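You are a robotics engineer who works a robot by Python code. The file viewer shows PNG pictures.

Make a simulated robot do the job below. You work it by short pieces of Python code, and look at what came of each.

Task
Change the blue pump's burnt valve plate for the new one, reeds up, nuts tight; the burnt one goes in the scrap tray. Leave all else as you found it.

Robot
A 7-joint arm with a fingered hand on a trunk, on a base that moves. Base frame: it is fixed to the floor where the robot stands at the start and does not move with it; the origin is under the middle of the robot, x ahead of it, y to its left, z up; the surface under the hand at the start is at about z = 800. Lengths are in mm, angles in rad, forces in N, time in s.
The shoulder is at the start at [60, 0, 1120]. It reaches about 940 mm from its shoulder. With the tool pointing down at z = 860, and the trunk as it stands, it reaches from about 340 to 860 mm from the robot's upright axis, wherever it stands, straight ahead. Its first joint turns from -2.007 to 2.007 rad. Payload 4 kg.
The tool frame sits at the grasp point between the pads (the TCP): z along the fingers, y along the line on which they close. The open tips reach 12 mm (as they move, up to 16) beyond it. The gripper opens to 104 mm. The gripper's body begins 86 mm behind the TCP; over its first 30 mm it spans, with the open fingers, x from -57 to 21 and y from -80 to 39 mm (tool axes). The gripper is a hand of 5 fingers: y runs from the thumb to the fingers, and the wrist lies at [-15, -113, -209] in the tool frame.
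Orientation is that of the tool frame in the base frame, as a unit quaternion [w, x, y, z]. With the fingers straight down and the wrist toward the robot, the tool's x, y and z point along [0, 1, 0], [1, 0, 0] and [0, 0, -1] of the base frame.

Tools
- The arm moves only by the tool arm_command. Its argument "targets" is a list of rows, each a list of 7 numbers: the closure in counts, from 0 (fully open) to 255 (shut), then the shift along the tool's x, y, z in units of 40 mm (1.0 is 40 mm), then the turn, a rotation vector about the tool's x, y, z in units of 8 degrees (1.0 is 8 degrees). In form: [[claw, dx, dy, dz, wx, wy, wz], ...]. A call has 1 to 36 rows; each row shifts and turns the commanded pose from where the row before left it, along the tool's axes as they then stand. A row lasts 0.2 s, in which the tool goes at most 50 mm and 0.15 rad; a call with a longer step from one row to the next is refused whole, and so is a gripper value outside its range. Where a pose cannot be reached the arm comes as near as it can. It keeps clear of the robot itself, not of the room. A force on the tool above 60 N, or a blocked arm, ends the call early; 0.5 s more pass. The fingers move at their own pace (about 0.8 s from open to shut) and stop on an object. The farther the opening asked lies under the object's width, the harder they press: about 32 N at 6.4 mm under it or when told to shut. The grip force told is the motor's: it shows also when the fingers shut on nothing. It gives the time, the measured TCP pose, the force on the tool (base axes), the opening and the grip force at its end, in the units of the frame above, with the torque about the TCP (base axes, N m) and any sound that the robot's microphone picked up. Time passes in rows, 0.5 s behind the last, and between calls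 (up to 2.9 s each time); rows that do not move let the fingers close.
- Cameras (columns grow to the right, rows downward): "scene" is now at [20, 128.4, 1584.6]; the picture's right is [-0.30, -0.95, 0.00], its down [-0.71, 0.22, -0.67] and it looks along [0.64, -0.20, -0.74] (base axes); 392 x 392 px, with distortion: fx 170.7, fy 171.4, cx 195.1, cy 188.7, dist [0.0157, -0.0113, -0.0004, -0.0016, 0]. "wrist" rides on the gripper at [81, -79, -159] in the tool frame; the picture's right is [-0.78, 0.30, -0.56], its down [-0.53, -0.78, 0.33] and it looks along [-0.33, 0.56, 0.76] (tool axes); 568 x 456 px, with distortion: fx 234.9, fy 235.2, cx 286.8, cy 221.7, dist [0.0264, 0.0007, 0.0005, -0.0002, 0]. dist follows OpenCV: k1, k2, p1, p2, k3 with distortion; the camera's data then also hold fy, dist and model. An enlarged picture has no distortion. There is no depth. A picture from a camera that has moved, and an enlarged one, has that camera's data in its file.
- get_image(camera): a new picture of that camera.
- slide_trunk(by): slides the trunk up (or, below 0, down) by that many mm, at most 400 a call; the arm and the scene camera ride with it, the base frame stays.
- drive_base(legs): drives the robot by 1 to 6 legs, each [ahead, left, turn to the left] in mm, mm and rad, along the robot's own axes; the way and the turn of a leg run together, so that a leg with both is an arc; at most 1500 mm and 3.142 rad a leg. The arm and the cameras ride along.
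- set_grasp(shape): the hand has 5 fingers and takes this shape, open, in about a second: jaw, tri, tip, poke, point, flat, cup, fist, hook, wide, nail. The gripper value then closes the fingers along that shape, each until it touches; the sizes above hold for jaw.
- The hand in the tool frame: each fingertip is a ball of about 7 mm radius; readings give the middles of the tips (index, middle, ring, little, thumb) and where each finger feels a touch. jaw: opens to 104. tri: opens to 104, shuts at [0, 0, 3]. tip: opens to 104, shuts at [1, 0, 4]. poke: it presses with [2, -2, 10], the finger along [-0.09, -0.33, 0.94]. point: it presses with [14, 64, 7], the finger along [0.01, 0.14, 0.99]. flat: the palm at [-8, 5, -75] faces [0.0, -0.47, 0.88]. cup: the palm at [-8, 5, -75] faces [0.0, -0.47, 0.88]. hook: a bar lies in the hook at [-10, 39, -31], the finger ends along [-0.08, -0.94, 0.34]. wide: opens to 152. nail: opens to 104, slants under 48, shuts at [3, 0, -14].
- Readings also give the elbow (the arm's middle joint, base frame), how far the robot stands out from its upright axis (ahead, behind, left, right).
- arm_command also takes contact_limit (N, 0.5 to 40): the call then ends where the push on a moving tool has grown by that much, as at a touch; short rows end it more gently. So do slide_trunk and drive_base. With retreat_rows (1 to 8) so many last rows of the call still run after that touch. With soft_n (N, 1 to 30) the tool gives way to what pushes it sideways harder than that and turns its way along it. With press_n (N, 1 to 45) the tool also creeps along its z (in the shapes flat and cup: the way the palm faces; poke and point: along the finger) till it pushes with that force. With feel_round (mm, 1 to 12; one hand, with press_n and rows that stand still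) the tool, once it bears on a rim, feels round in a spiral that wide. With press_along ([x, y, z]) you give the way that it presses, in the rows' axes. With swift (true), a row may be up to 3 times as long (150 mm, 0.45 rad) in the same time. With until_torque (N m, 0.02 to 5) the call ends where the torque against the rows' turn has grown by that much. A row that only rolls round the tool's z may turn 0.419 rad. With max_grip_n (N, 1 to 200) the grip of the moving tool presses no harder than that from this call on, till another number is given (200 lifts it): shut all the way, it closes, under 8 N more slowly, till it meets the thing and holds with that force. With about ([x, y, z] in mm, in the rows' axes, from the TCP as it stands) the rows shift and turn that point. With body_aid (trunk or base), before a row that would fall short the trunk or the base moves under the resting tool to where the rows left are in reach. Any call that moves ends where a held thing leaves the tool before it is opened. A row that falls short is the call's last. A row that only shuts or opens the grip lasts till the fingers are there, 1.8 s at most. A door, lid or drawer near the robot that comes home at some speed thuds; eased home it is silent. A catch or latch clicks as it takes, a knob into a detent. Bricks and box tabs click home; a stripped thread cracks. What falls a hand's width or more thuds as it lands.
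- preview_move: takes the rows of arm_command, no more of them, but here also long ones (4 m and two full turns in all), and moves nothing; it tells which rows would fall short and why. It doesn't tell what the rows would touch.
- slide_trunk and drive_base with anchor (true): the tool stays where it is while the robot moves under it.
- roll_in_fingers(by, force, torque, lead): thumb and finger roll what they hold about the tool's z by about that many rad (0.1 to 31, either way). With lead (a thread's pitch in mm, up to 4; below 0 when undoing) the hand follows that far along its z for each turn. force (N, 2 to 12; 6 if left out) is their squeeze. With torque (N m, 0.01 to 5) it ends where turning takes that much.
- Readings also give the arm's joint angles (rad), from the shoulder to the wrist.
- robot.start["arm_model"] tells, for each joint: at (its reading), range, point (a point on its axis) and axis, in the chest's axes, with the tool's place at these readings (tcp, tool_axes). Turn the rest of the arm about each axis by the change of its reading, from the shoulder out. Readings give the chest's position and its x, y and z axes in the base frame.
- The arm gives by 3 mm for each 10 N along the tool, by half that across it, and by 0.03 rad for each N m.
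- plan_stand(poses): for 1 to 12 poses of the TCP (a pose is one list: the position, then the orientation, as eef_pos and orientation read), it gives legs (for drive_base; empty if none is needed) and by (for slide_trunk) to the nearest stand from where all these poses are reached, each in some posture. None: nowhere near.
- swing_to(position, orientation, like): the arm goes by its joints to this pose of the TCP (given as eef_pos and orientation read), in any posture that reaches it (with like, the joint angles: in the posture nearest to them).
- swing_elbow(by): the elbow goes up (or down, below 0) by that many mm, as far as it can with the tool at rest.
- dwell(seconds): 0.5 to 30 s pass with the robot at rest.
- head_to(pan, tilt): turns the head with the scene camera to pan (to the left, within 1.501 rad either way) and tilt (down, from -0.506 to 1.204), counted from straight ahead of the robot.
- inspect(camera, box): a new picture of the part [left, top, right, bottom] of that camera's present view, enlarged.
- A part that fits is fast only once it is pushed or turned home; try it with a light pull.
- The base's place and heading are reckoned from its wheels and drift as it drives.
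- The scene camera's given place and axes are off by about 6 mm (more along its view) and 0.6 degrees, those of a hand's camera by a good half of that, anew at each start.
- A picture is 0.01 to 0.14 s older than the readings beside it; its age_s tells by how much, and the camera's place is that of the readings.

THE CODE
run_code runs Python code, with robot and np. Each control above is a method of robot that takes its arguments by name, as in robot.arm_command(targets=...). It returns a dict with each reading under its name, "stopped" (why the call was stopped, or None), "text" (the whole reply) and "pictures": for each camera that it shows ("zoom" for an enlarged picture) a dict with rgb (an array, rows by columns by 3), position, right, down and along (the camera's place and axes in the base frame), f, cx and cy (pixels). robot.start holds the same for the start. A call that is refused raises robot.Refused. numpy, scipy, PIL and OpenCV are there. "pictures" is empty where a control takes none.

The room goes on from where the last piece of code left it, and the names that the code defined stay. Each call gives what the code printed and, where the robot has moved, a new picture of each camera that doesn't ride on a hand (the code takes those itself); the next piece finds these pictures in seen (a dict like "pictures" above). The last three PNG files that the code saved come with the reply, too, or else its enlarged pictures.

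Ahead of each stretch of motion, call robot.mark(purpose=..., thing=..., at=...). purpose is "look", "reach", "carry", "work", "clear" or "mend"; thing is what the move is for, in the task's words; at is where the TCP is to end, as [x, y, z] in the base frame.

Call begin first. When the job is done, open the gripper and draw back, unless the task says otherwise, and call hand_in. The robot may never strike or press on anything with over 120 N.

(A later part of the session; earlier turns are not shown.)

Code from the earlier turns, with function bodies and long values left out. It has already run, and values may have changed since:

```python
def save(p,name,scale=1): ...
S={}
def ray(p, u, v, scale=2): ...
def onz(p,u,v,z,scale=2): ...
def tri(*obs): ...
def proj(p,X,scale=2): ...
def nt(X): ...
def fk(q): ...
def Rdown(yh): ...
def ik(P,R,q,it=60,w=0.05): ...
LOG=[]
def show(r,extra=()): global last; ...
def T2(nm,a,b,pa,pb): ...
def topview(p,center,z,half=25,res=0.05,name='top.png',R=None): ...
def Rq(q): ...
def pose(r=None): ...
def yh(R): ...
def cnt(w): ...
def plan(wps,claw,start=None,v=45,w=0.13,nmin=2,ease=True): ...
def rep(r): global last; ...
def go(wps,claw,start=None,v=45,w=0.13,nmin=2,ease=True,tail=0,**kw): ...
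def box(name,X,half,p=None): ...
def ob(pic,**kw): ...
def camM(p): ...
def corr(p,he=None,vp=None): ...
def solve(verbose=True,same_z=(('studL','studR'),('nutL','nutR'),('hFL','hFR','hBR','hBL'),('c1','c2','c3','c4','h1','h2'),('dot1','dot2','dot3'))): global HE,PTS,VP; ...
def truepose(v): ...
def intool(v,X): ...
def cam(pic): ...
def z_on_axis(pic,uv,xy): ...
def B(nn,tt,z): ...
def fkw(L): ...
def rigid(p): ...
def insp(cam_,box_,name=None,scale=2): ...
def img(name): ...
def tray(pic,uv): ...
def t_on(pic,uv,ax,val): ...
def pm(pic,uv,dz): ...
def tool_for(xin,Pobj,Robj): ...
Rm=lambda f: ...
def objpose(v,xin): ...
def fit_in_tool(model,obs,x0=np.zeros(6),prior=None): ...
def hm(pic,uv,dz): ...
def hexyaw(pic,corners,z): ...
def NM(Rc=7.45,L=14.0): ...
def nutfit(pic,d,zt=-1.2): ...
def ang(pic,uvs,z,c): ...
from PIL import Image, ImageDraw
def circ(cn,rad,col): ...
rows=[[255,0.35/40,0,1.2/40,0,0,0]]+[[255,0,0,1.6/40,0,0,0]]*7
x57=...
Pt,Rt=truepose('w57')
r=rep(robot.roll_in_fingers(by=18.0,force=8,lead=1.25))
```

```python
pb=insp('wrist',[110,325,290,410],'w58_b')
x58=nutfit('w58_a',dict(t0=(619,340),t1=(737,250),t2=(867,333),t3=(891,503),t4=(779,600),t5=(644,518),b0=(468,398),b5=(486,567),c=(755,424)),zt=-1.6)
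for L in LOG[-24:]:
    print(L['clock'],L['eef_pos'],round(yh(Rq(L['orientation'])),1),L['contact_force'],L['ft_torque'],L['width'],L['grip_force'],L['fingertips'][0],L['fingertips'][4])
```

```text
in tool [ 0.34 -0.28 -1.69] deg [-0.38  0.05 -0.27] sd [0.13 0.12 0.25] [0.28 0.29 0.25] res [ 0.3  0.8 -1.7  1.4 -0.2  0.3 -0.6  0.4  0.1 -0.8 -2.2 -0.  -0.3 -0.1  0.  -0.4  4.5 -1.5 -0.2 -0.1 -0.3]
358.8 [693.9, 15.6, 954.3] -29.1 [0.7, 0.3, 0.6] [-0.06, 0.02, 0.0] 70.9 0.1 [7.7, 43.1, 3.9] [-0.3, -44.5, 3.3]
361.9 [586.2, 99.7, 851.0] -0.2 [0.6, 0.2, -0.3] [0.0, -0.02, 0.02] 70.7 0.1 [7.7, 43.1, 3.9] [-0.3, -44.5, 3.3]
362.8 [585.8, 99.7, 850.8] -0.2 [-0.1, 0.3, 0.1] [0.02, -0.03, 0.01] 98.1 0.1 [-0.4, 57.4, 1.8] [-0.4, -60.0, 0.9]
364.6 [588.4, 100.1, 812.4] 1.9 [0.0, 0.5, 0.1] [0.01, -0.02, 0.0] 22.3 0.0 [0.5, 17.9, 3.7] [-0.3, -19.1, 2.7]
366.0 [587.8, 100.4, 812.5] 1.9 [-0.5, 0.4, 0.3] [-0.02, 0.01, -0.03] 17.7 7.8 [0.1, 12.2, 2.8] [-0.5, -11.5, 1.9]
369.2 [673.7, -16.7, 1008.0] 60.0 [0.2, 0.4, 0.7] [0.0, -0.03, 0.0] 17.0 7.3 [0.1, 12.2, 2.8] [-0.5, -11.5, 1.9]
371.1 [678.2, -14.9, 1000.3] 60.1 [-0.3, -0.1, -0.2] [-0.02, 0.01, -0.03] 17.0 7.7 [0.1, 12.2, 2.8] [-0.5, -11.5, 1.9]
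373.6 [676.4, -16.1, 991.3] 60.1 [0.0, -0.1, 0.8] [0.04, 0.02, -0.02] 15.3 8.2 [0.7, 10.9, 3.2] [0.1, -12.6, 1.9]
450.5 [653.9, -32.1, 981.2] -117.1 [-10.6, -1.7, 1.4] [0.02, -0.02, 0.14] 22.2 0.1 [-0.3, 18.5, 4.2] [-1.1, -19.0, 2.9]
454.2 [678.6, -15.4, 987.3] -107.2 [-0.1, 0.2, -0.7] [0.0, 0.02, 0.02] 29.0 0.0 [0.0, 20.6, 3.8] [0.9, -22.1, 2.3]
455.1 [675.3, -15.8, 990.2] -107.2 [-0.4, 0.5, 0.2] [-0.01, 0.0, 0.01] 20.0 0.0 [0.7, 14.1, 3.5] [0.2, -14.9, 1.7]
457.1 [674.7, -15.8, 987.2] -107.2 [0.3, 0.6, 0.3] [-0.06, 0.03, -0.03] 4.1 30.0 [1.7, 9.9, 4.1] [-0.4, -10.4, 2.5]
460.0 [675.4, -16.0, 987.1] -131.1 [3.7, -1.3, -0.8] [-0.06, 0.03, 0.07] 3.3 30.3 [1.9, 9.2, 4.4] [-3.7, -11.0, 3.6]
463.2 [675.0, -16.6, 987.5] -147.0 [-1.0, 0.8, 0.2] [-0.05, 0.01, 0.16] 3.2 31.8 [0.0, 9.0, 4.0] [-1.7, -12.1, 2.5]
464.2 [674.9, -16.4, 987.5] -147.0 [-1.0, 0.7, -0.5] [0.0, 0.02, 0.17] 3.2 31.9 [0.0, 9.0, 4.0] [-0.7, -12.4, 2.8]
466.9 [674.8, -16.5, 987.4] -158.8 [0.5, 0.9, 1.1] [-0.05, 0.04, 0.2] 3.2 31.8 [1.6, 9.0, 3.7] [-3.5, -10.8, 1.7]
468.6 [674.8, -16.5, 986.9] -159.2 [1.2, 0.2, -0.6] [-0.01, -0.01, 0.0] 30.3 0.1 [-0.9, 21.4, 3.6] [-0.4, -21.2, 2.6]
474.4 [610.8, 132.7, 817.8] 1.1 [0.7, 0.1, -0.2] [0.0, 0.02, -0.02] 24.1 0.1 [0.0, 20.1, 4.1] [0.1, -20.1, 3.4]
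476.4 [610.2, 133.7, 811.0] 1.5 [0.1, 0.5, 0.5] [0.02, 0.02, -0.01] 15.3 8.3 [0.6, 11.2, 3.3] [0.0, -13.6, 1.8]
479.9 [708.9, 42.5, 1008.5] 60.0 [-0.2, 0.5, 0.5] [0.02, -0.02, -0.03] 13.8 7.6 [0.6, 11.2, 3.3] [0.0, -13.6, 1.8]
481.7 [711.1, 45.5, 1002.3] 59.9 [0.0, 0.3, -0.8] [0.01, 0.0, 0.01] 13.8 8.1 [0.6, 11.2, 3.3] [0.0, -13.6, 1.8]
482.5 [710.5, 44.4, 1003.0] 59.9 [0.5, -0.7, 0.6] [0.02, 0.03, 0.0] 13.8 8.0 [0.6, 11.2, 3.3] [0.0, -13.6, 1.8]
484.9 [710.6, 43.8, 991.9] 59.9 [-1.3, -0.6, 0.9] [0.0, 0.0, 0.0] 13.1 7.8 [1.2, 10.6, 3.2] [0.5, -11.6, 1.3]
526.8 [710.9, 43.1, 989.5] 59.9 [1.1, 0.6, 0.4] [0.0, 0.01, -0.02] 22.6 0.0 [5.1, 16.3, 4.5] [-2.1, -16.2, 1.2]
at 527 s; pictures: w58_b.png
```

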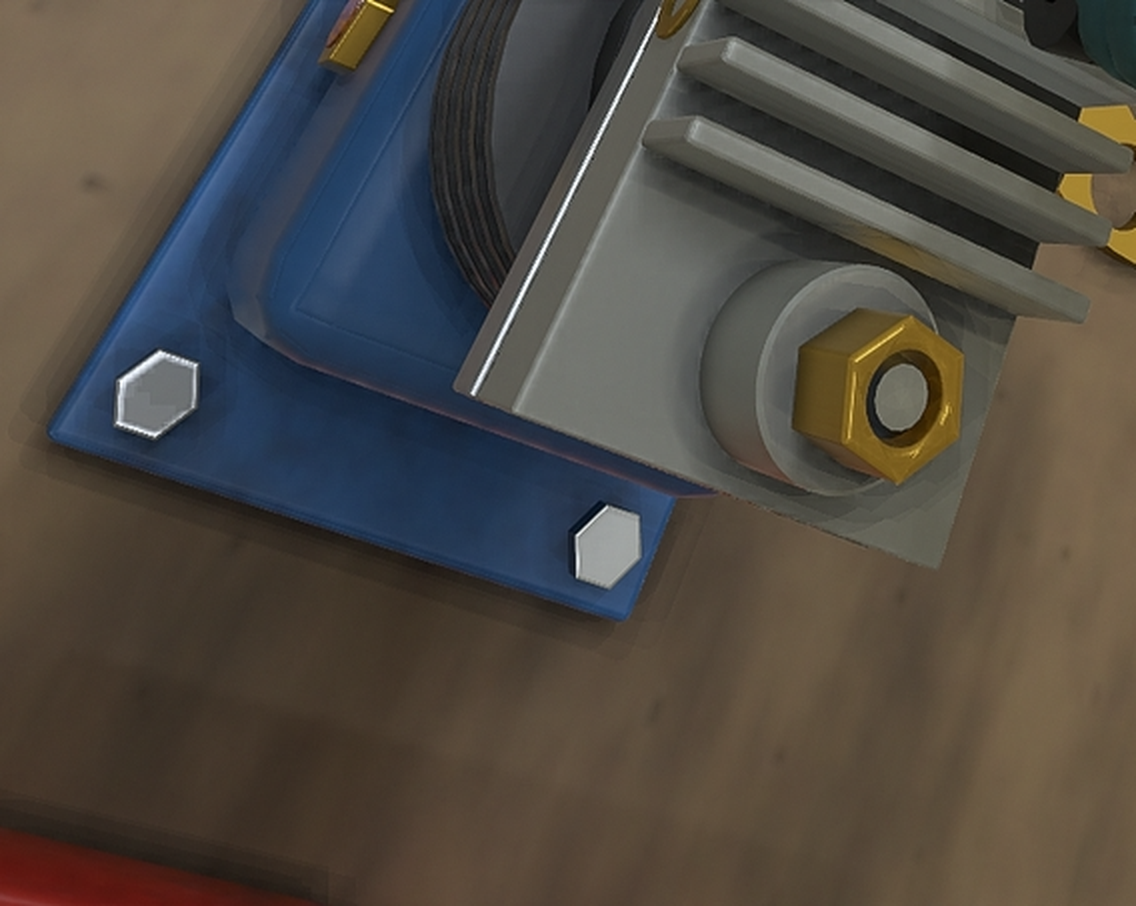

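```python
robot.mark(purpose='work',thing='left nut',at=[710.0,44.0,987.7])
rows=[[cnt(19),0,0.15/40,1.0/40,0,0,0],[cnt(17),0,0.1/40,0.7/40,0,0,0],[255,0,0,0,0,0,0],[255,0,0,0,0,0,0]]
r=rep(robot.arm_command(targets=rows,max_grip_n=31))
ok=abs(r['fingertips'][0][0])<3.5 and abs(r['fingertips'][4][0])<3.5 and r['grip_force']>25 and np.linalg.norm(r['contact_force'])<6
print(ok)
if ok:
    rows=[[255,0,0,0,0,0,2.5/8]]*14+[[255,0,0,0,0,0,0]]*3
    r=rep(robot.arm_command(targets=rows,max_grip_n=31,about=[0.35,-0.5,3],until_torque=0.22))
p=img('w59')
pa=insp('wrist',[245,242,305,290],'w59_a')
```

```text
t 528.6 stop None P [711.   44.4 986.8] yh 59.87 zax [    7.     4. -1000.] F [0.3, 1.3, 2.2] T [0.1, -0.05, 0.01] w 4.3 g 31.0 {'mean force': [0.31, 0.73, 2.42], 'touch': [[0.5, 7.7, 5.7], None, None, None, [0.5, -7.2, 2.7]], "joints allow a turn about the tool's z of": [4.014, -1.396]}
   tips [[1.8, 10.3, 3.0], [-7.8, -2.6, -54.8], [-25.4, -7.2, -61.9], [-36.3, -7.7, -68.9], [-0.8, -10.8, 2.4]] q [1.061, 1.211, 1.321, 1.304, -0.592, 1.056, -1.068] chest [104.0, 165.2, 1119.7]
True
t 532.9 stop stopped in row 14: the torque grew by the amount asked; the commanded pose is now the measured one P [710.8  44.7 987. ] yh 27.99 zax [    8.    14. -1000.] F [-1.0, 0.6, 0.0] T [0.12, -0.07, 0.21] w 4.2 g 30.8 {'touch': [[-0.8, 7.2, 6.0], None, None, None, [-1.3, -6.9, 2.4]], "joints allow a turn about the tool's z of": [3.491, -1.92], 'stopped in row 14': 'the torque grew by the amount asked; the commanded pose is now the measured one'}
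   tips [[1.7, 8.7, 4.4], [-7.9, -2.3, -59.9], [-25.9, -4.0, -65.3], [-37.2, -4.6, -71.1], [-2.8, -10.9, 1.7]] q [1.1, 0.967, 1.127, 1.566, -0.59, 0.599, -0.499] chest [104.1, 165.1, 1119.7]
at 533 s; pictures: scene, w59.png, w59_a.png
```

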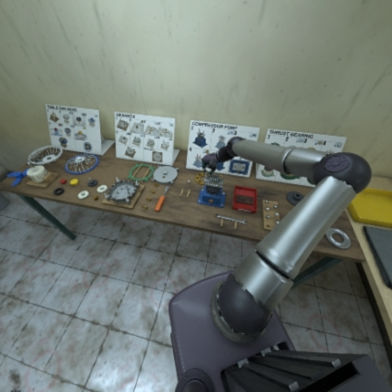

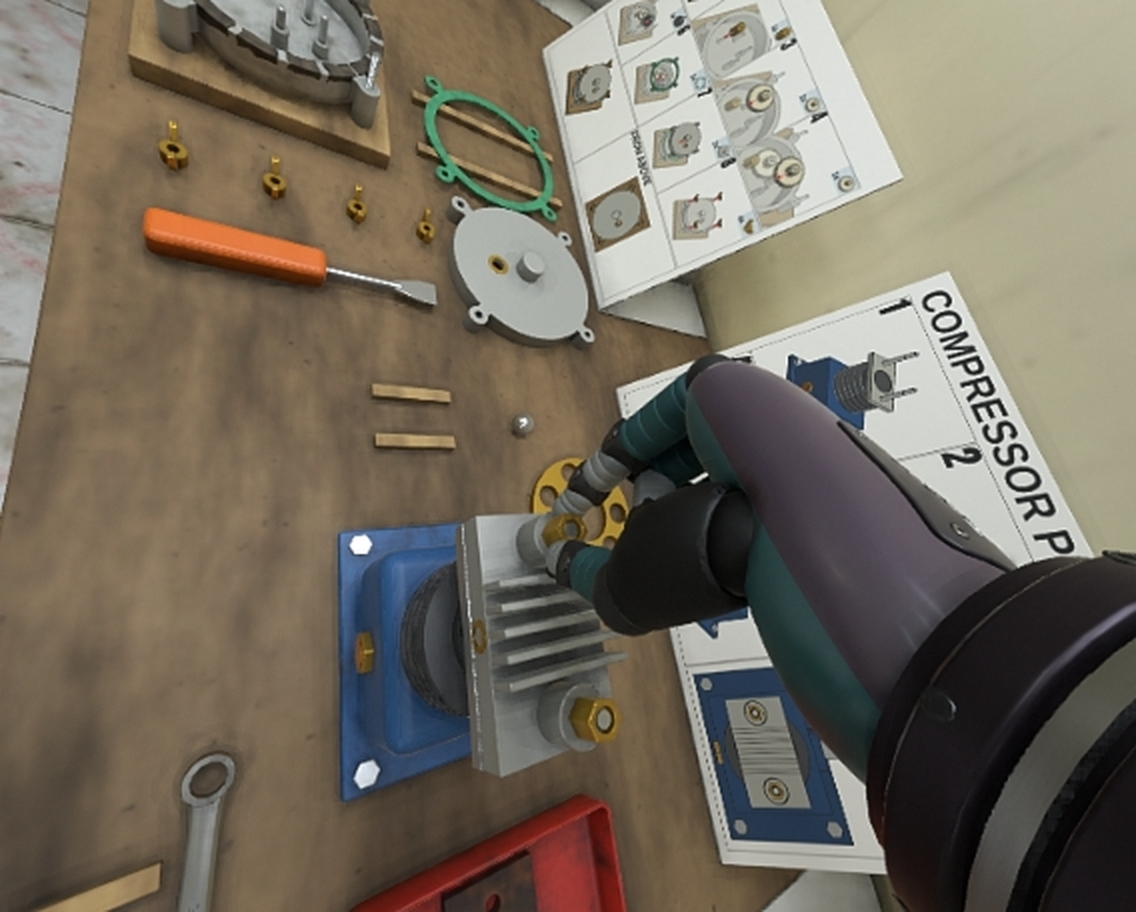

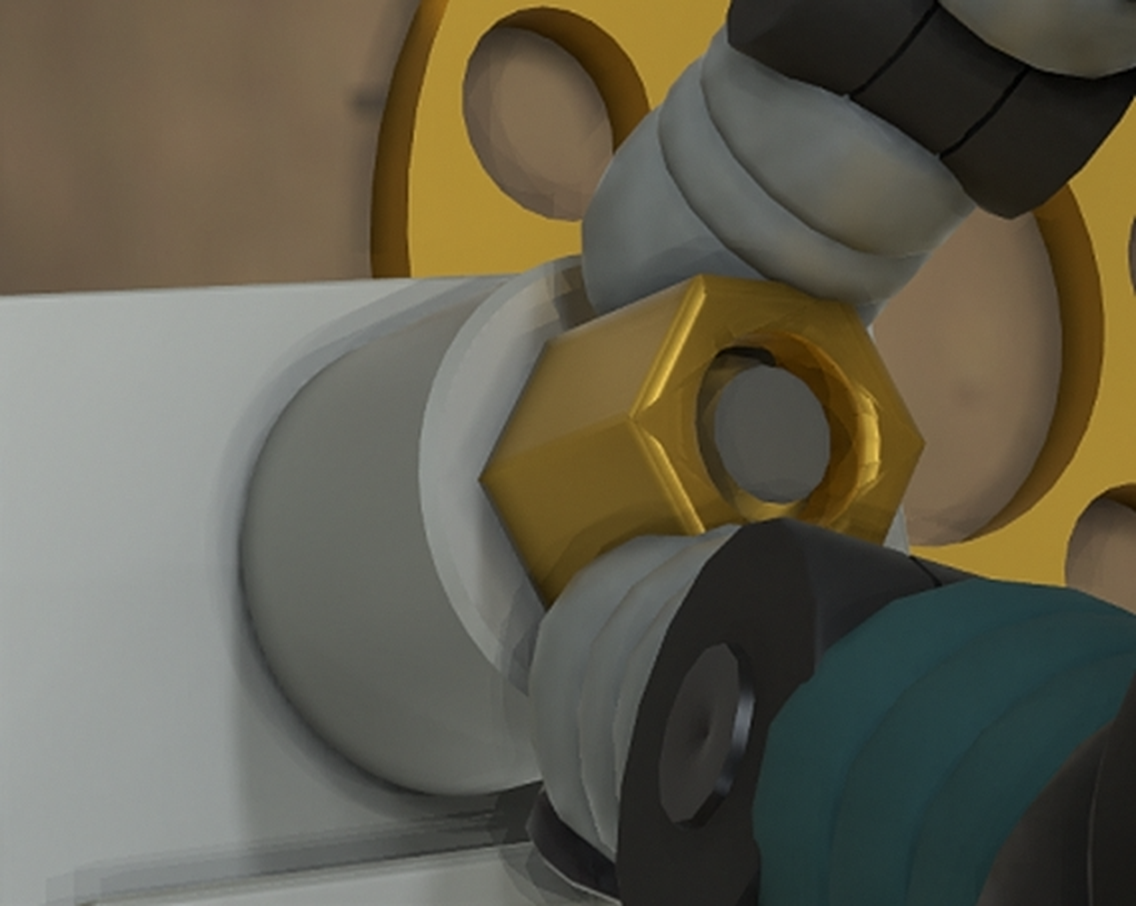

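```python
x59=nutfit('w59_a',dict(t0=(631,419),t1=(700,276),t2=(850,304),t3=(925,442),b0=(480,479),b1=(546,342),c=(785,428)),zt=-3.4)
print('corner angle', (yh(pose()[1])+90-np.degrees(x59[5]))%60-60)
print('before', (59.87+90+0.27)%60-60)
pb=insp('wrist',[150,300,330,410],'w59_b')
```

```text
in tool [-0.09 -0.86 -3.27] deg [  0.92  -0.71 -23.2 ] sd [0.14 0.14 0.26] [0.28 0.3  0.28] res [ 0.4 -0.4  1.1  0.2 -2.6 -6.9 -0.6  3.9 -0.8  0.2  1.9  0.6  0.6  2.3 -0.4 -0.3  0.4]
corner angle -38.80944713415954
before -29.859999999999985
at 533 s; pictures: w59_b.png
```

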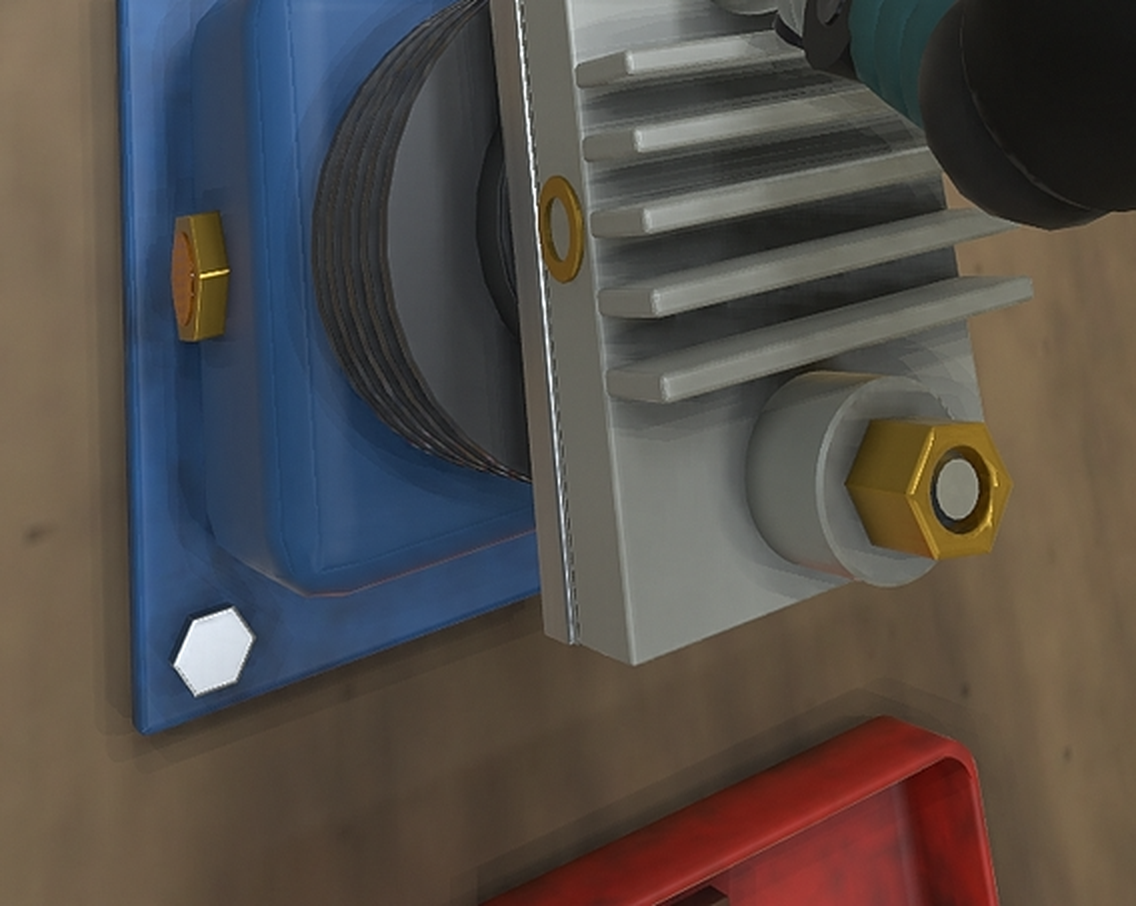

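```python
P0,R0=pose()
Pend=B(470,385,1060)
robot.mark(purpose='clear',thing='left nut',at=[float(x) for x in Pend])
wps=[(P0+[0,0,30],R0),(P0+np.array([-25,12,62]),Rdown(20)),(Pend,Rdown(0))]
rows2=plan(wps,(cnt(30),0,0.3,0.95),start=(P0,R0),v=36)
print(Pend,robot.preview_move(targets=rows2)['text'][:200])
r=rep(robot.arm_command(targets=[[cnt(30),0,0,0,0,0,0]]*3))
p=img('w60'); pa=insp('wrist',[245,242,305,290],'w60_a')
if r['width']>24 and r['grip_force']<2:
    r=rep(robot.arm_command(targets=rows2))
    p=img('w61')
```

```text
[ 600.53   92.14 1060.  ] every row is in reach
fingertips at the last pose, as now bent (base frame): [[609.0, 94.0, 1056.0], [598.0, 84.0, 1119.0], [596.0, 66.0, 1126.0], [595.0, 55.0, 1131.0], [589.0, 89.0, 1058.0]]
t 534.5 stop None P [710.8  44.8 987.2] yh 27.74 zax [    6.    13. -1000.] F [0.7, -0.1, -0.4] T [-0.01, -0.01, 0.0] w 31.7 g 0.2 {'mean force': [-0.11, 0.27, 0.02], "joints allow a turn about the tool's z of": [3.491, -1.92]}
   tips [[0.1, 22.0, 4.5], [-9.4, -3.9, -46.8], [-25.5, -7.6, -55.7], [-35.7, -8.8, -62.0], [-0.5, -23.8, 3.4]] q [1.096, 0.962, 1.122, 1.566, -0.592, 0.597, -0.49] chest [104.1, 165.2, 1119.7]
t 536.4 stop None P [ 601.1   90.7 1060.4] yh -0.24 zax [   -3.     0. -1000.] F [0.5, 0.2, 1.1] T [0.0, -0.02, 0.01] w 96.6 g 0.0 {"joints allow a turn about the tool's z of": [3.491, -3.316]}
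   tips [[-0.1, 57.0, 3.0], [-9.4, -3.9, -46.8], [-25.5, -7.6, -55.7], [-35.7, -8.8, -62.0], [0.0, -58.8, 1.4]] q [1.285, 0.288, 1.155, 2.03, -0.351, 0.374, 0.054] chest [103.6, 168.0, 1118.6]
at 537 s; pictures: scene, w60.png, w60_a.png, w61.png
```

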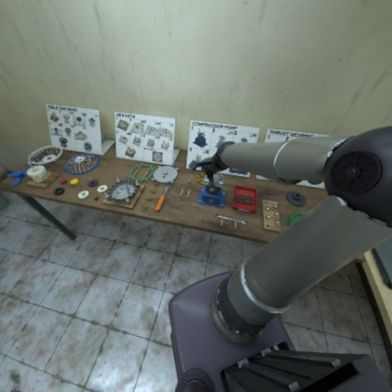

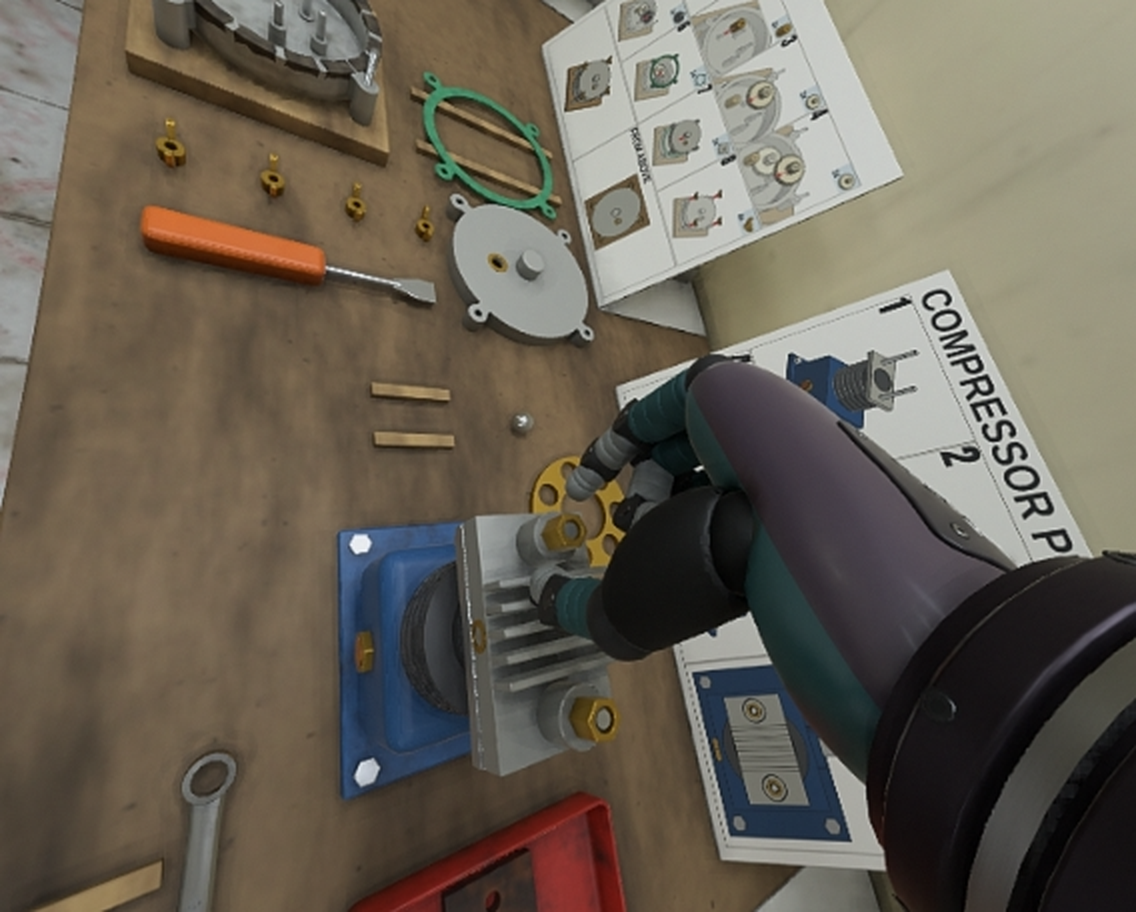

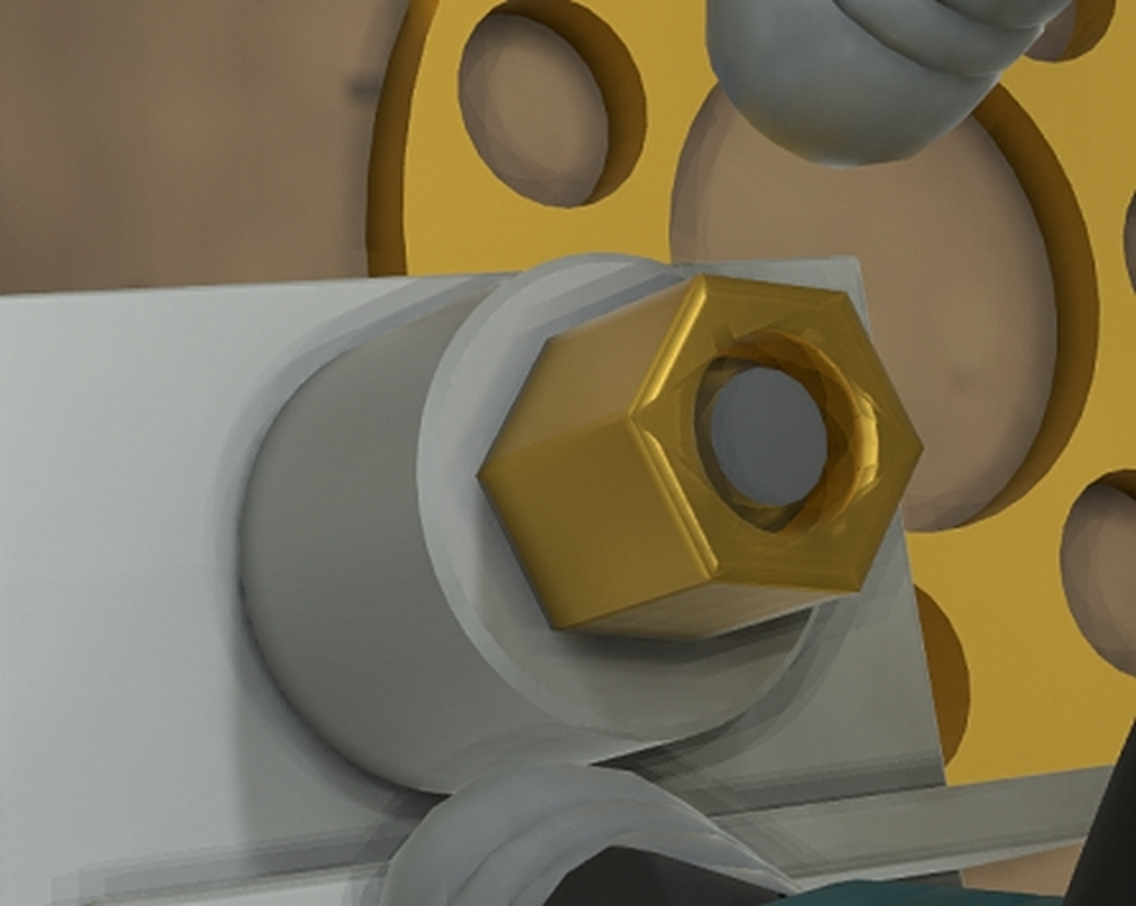

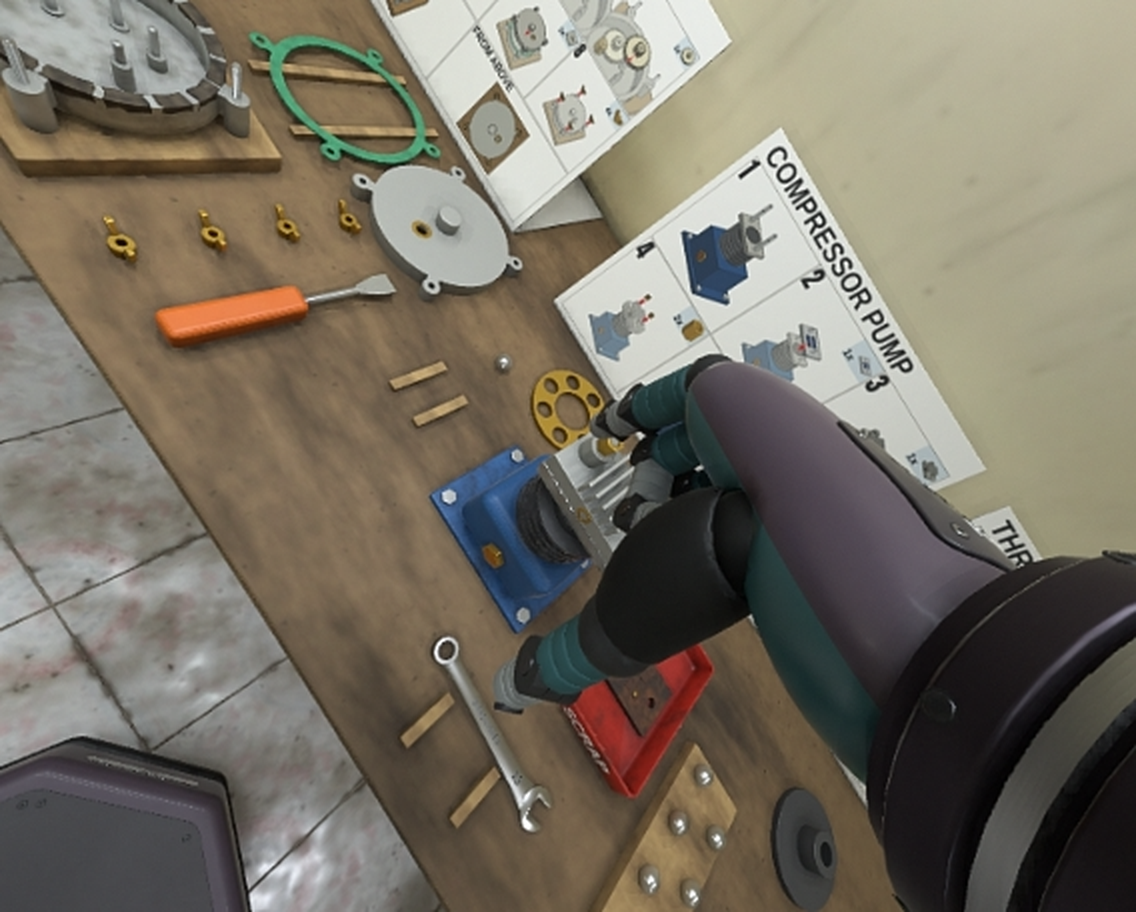

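```python
p=S['w61']
print({k:np.round(proj(p,PTS[k],2)[0]) for k in ['ring','s1a','s1b','s2a','s2b','boltFL','boltFR']})
z1=insp('scene',[170,160,290,235],'sEnd')
z2=insp('wrist',[205,200,325,320],'w61_a')
print([k for k in S if not k.startswith('w')])
a=robot.start['pictures']['scene']['rgb'] if 'pictures' in robot.start else None
b=seen['scene']['rgb']
Image.fromarray(np.hstack([a,b]).astype('uint8')).resize((1568,784),Image.LANCZOS).save('cmp.png')
```

```text
{'ring': array([445., 654.]), 's1a': array([399., 743.]), 's1b': array([448., 696.]), 's2a': array([449., 824.]), 's2b': array([493., 771.]), 'boltFL': array([448., 499.]), 'boltFR': array([523., 619.])}
['s0_pump', 's0_plate', 's0_left', 'sEnd']
at 539 s; pictures: sEnd.png, w61_a.png, cmp.png
```

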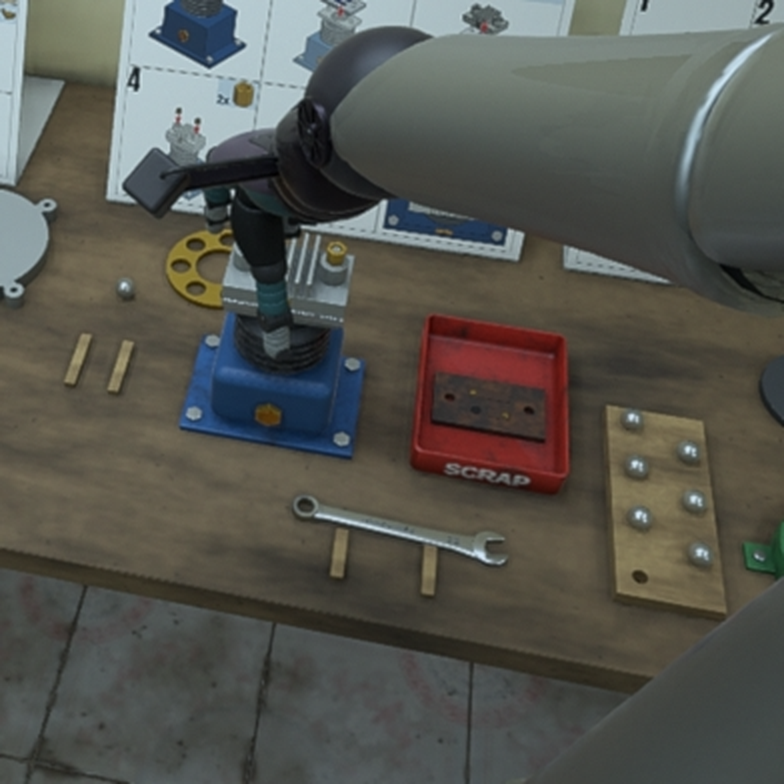

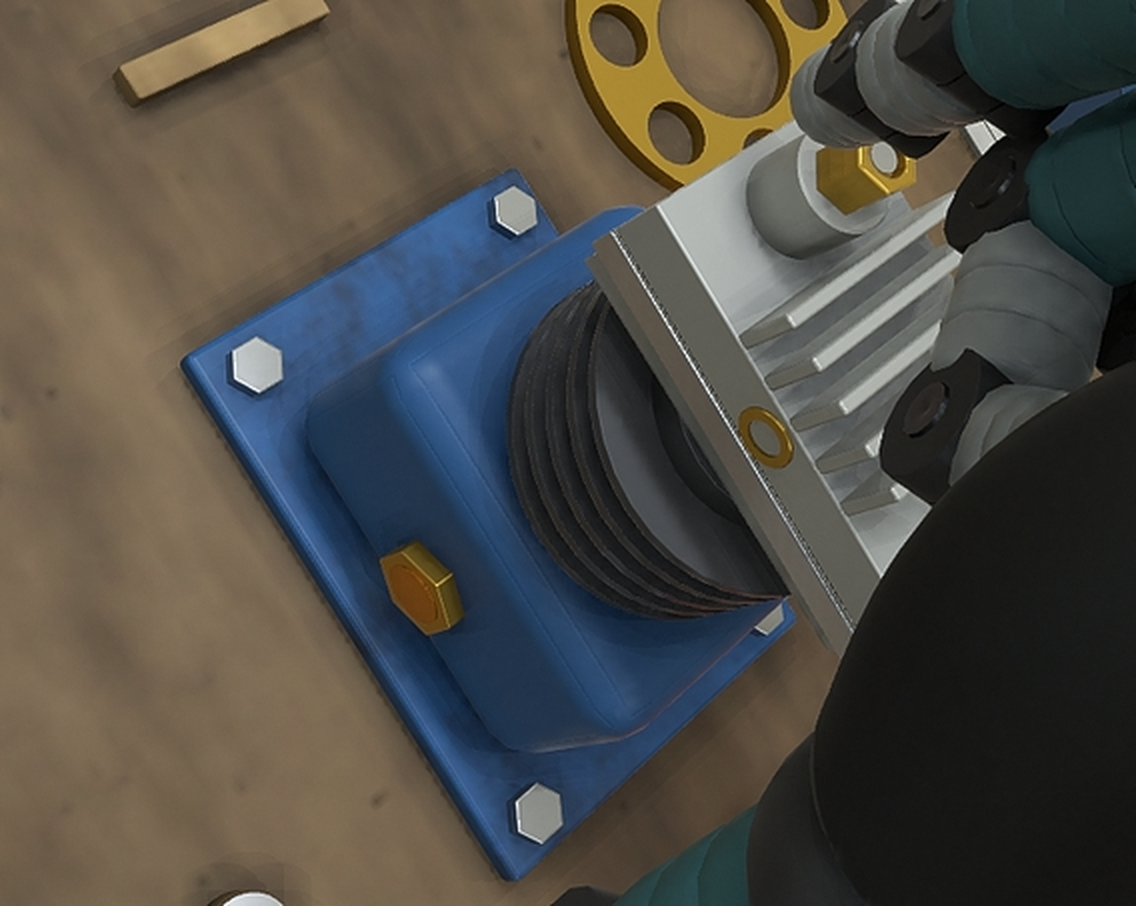

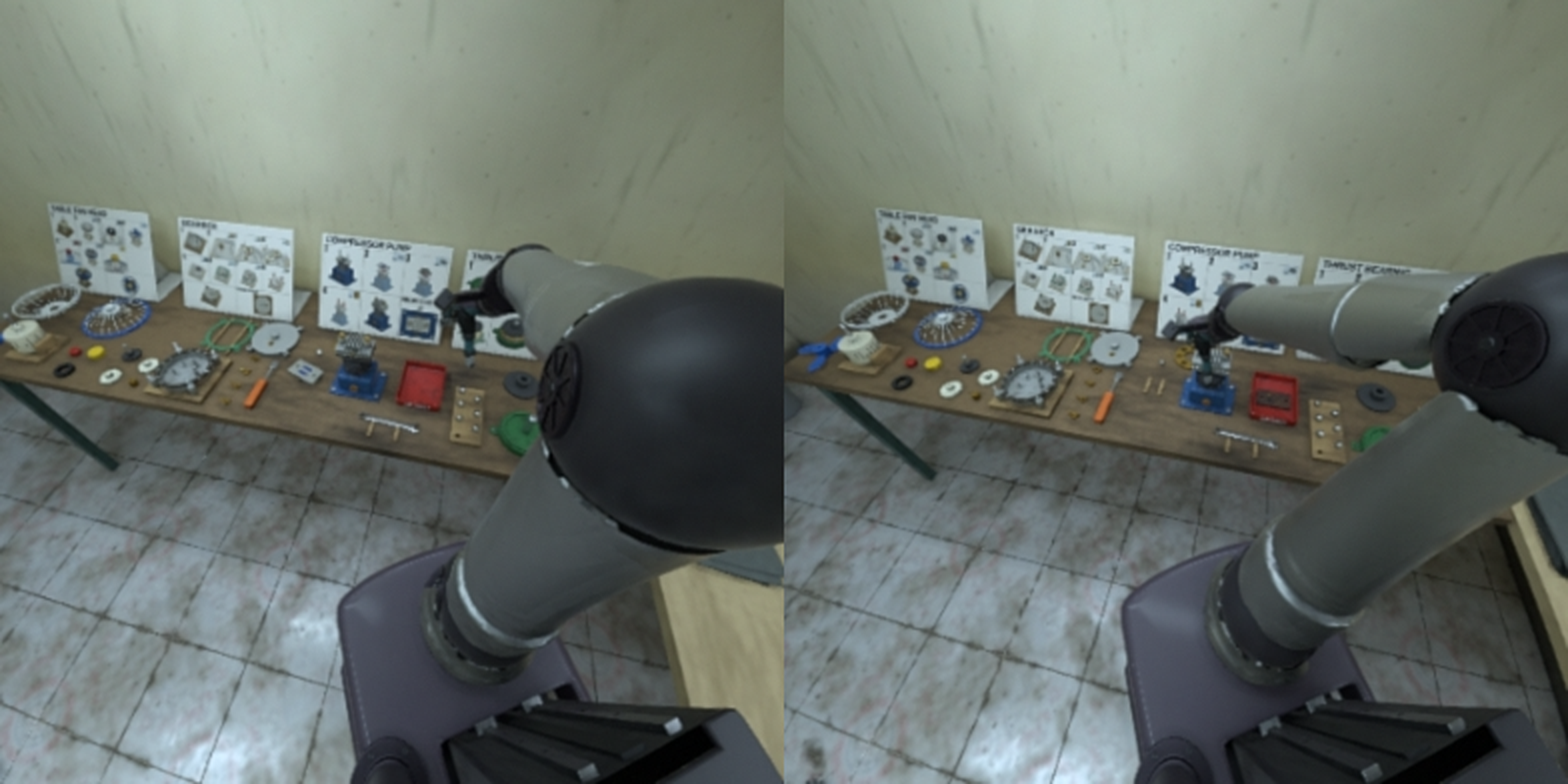

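Request:
hand_in()

```text
Handed in.
```

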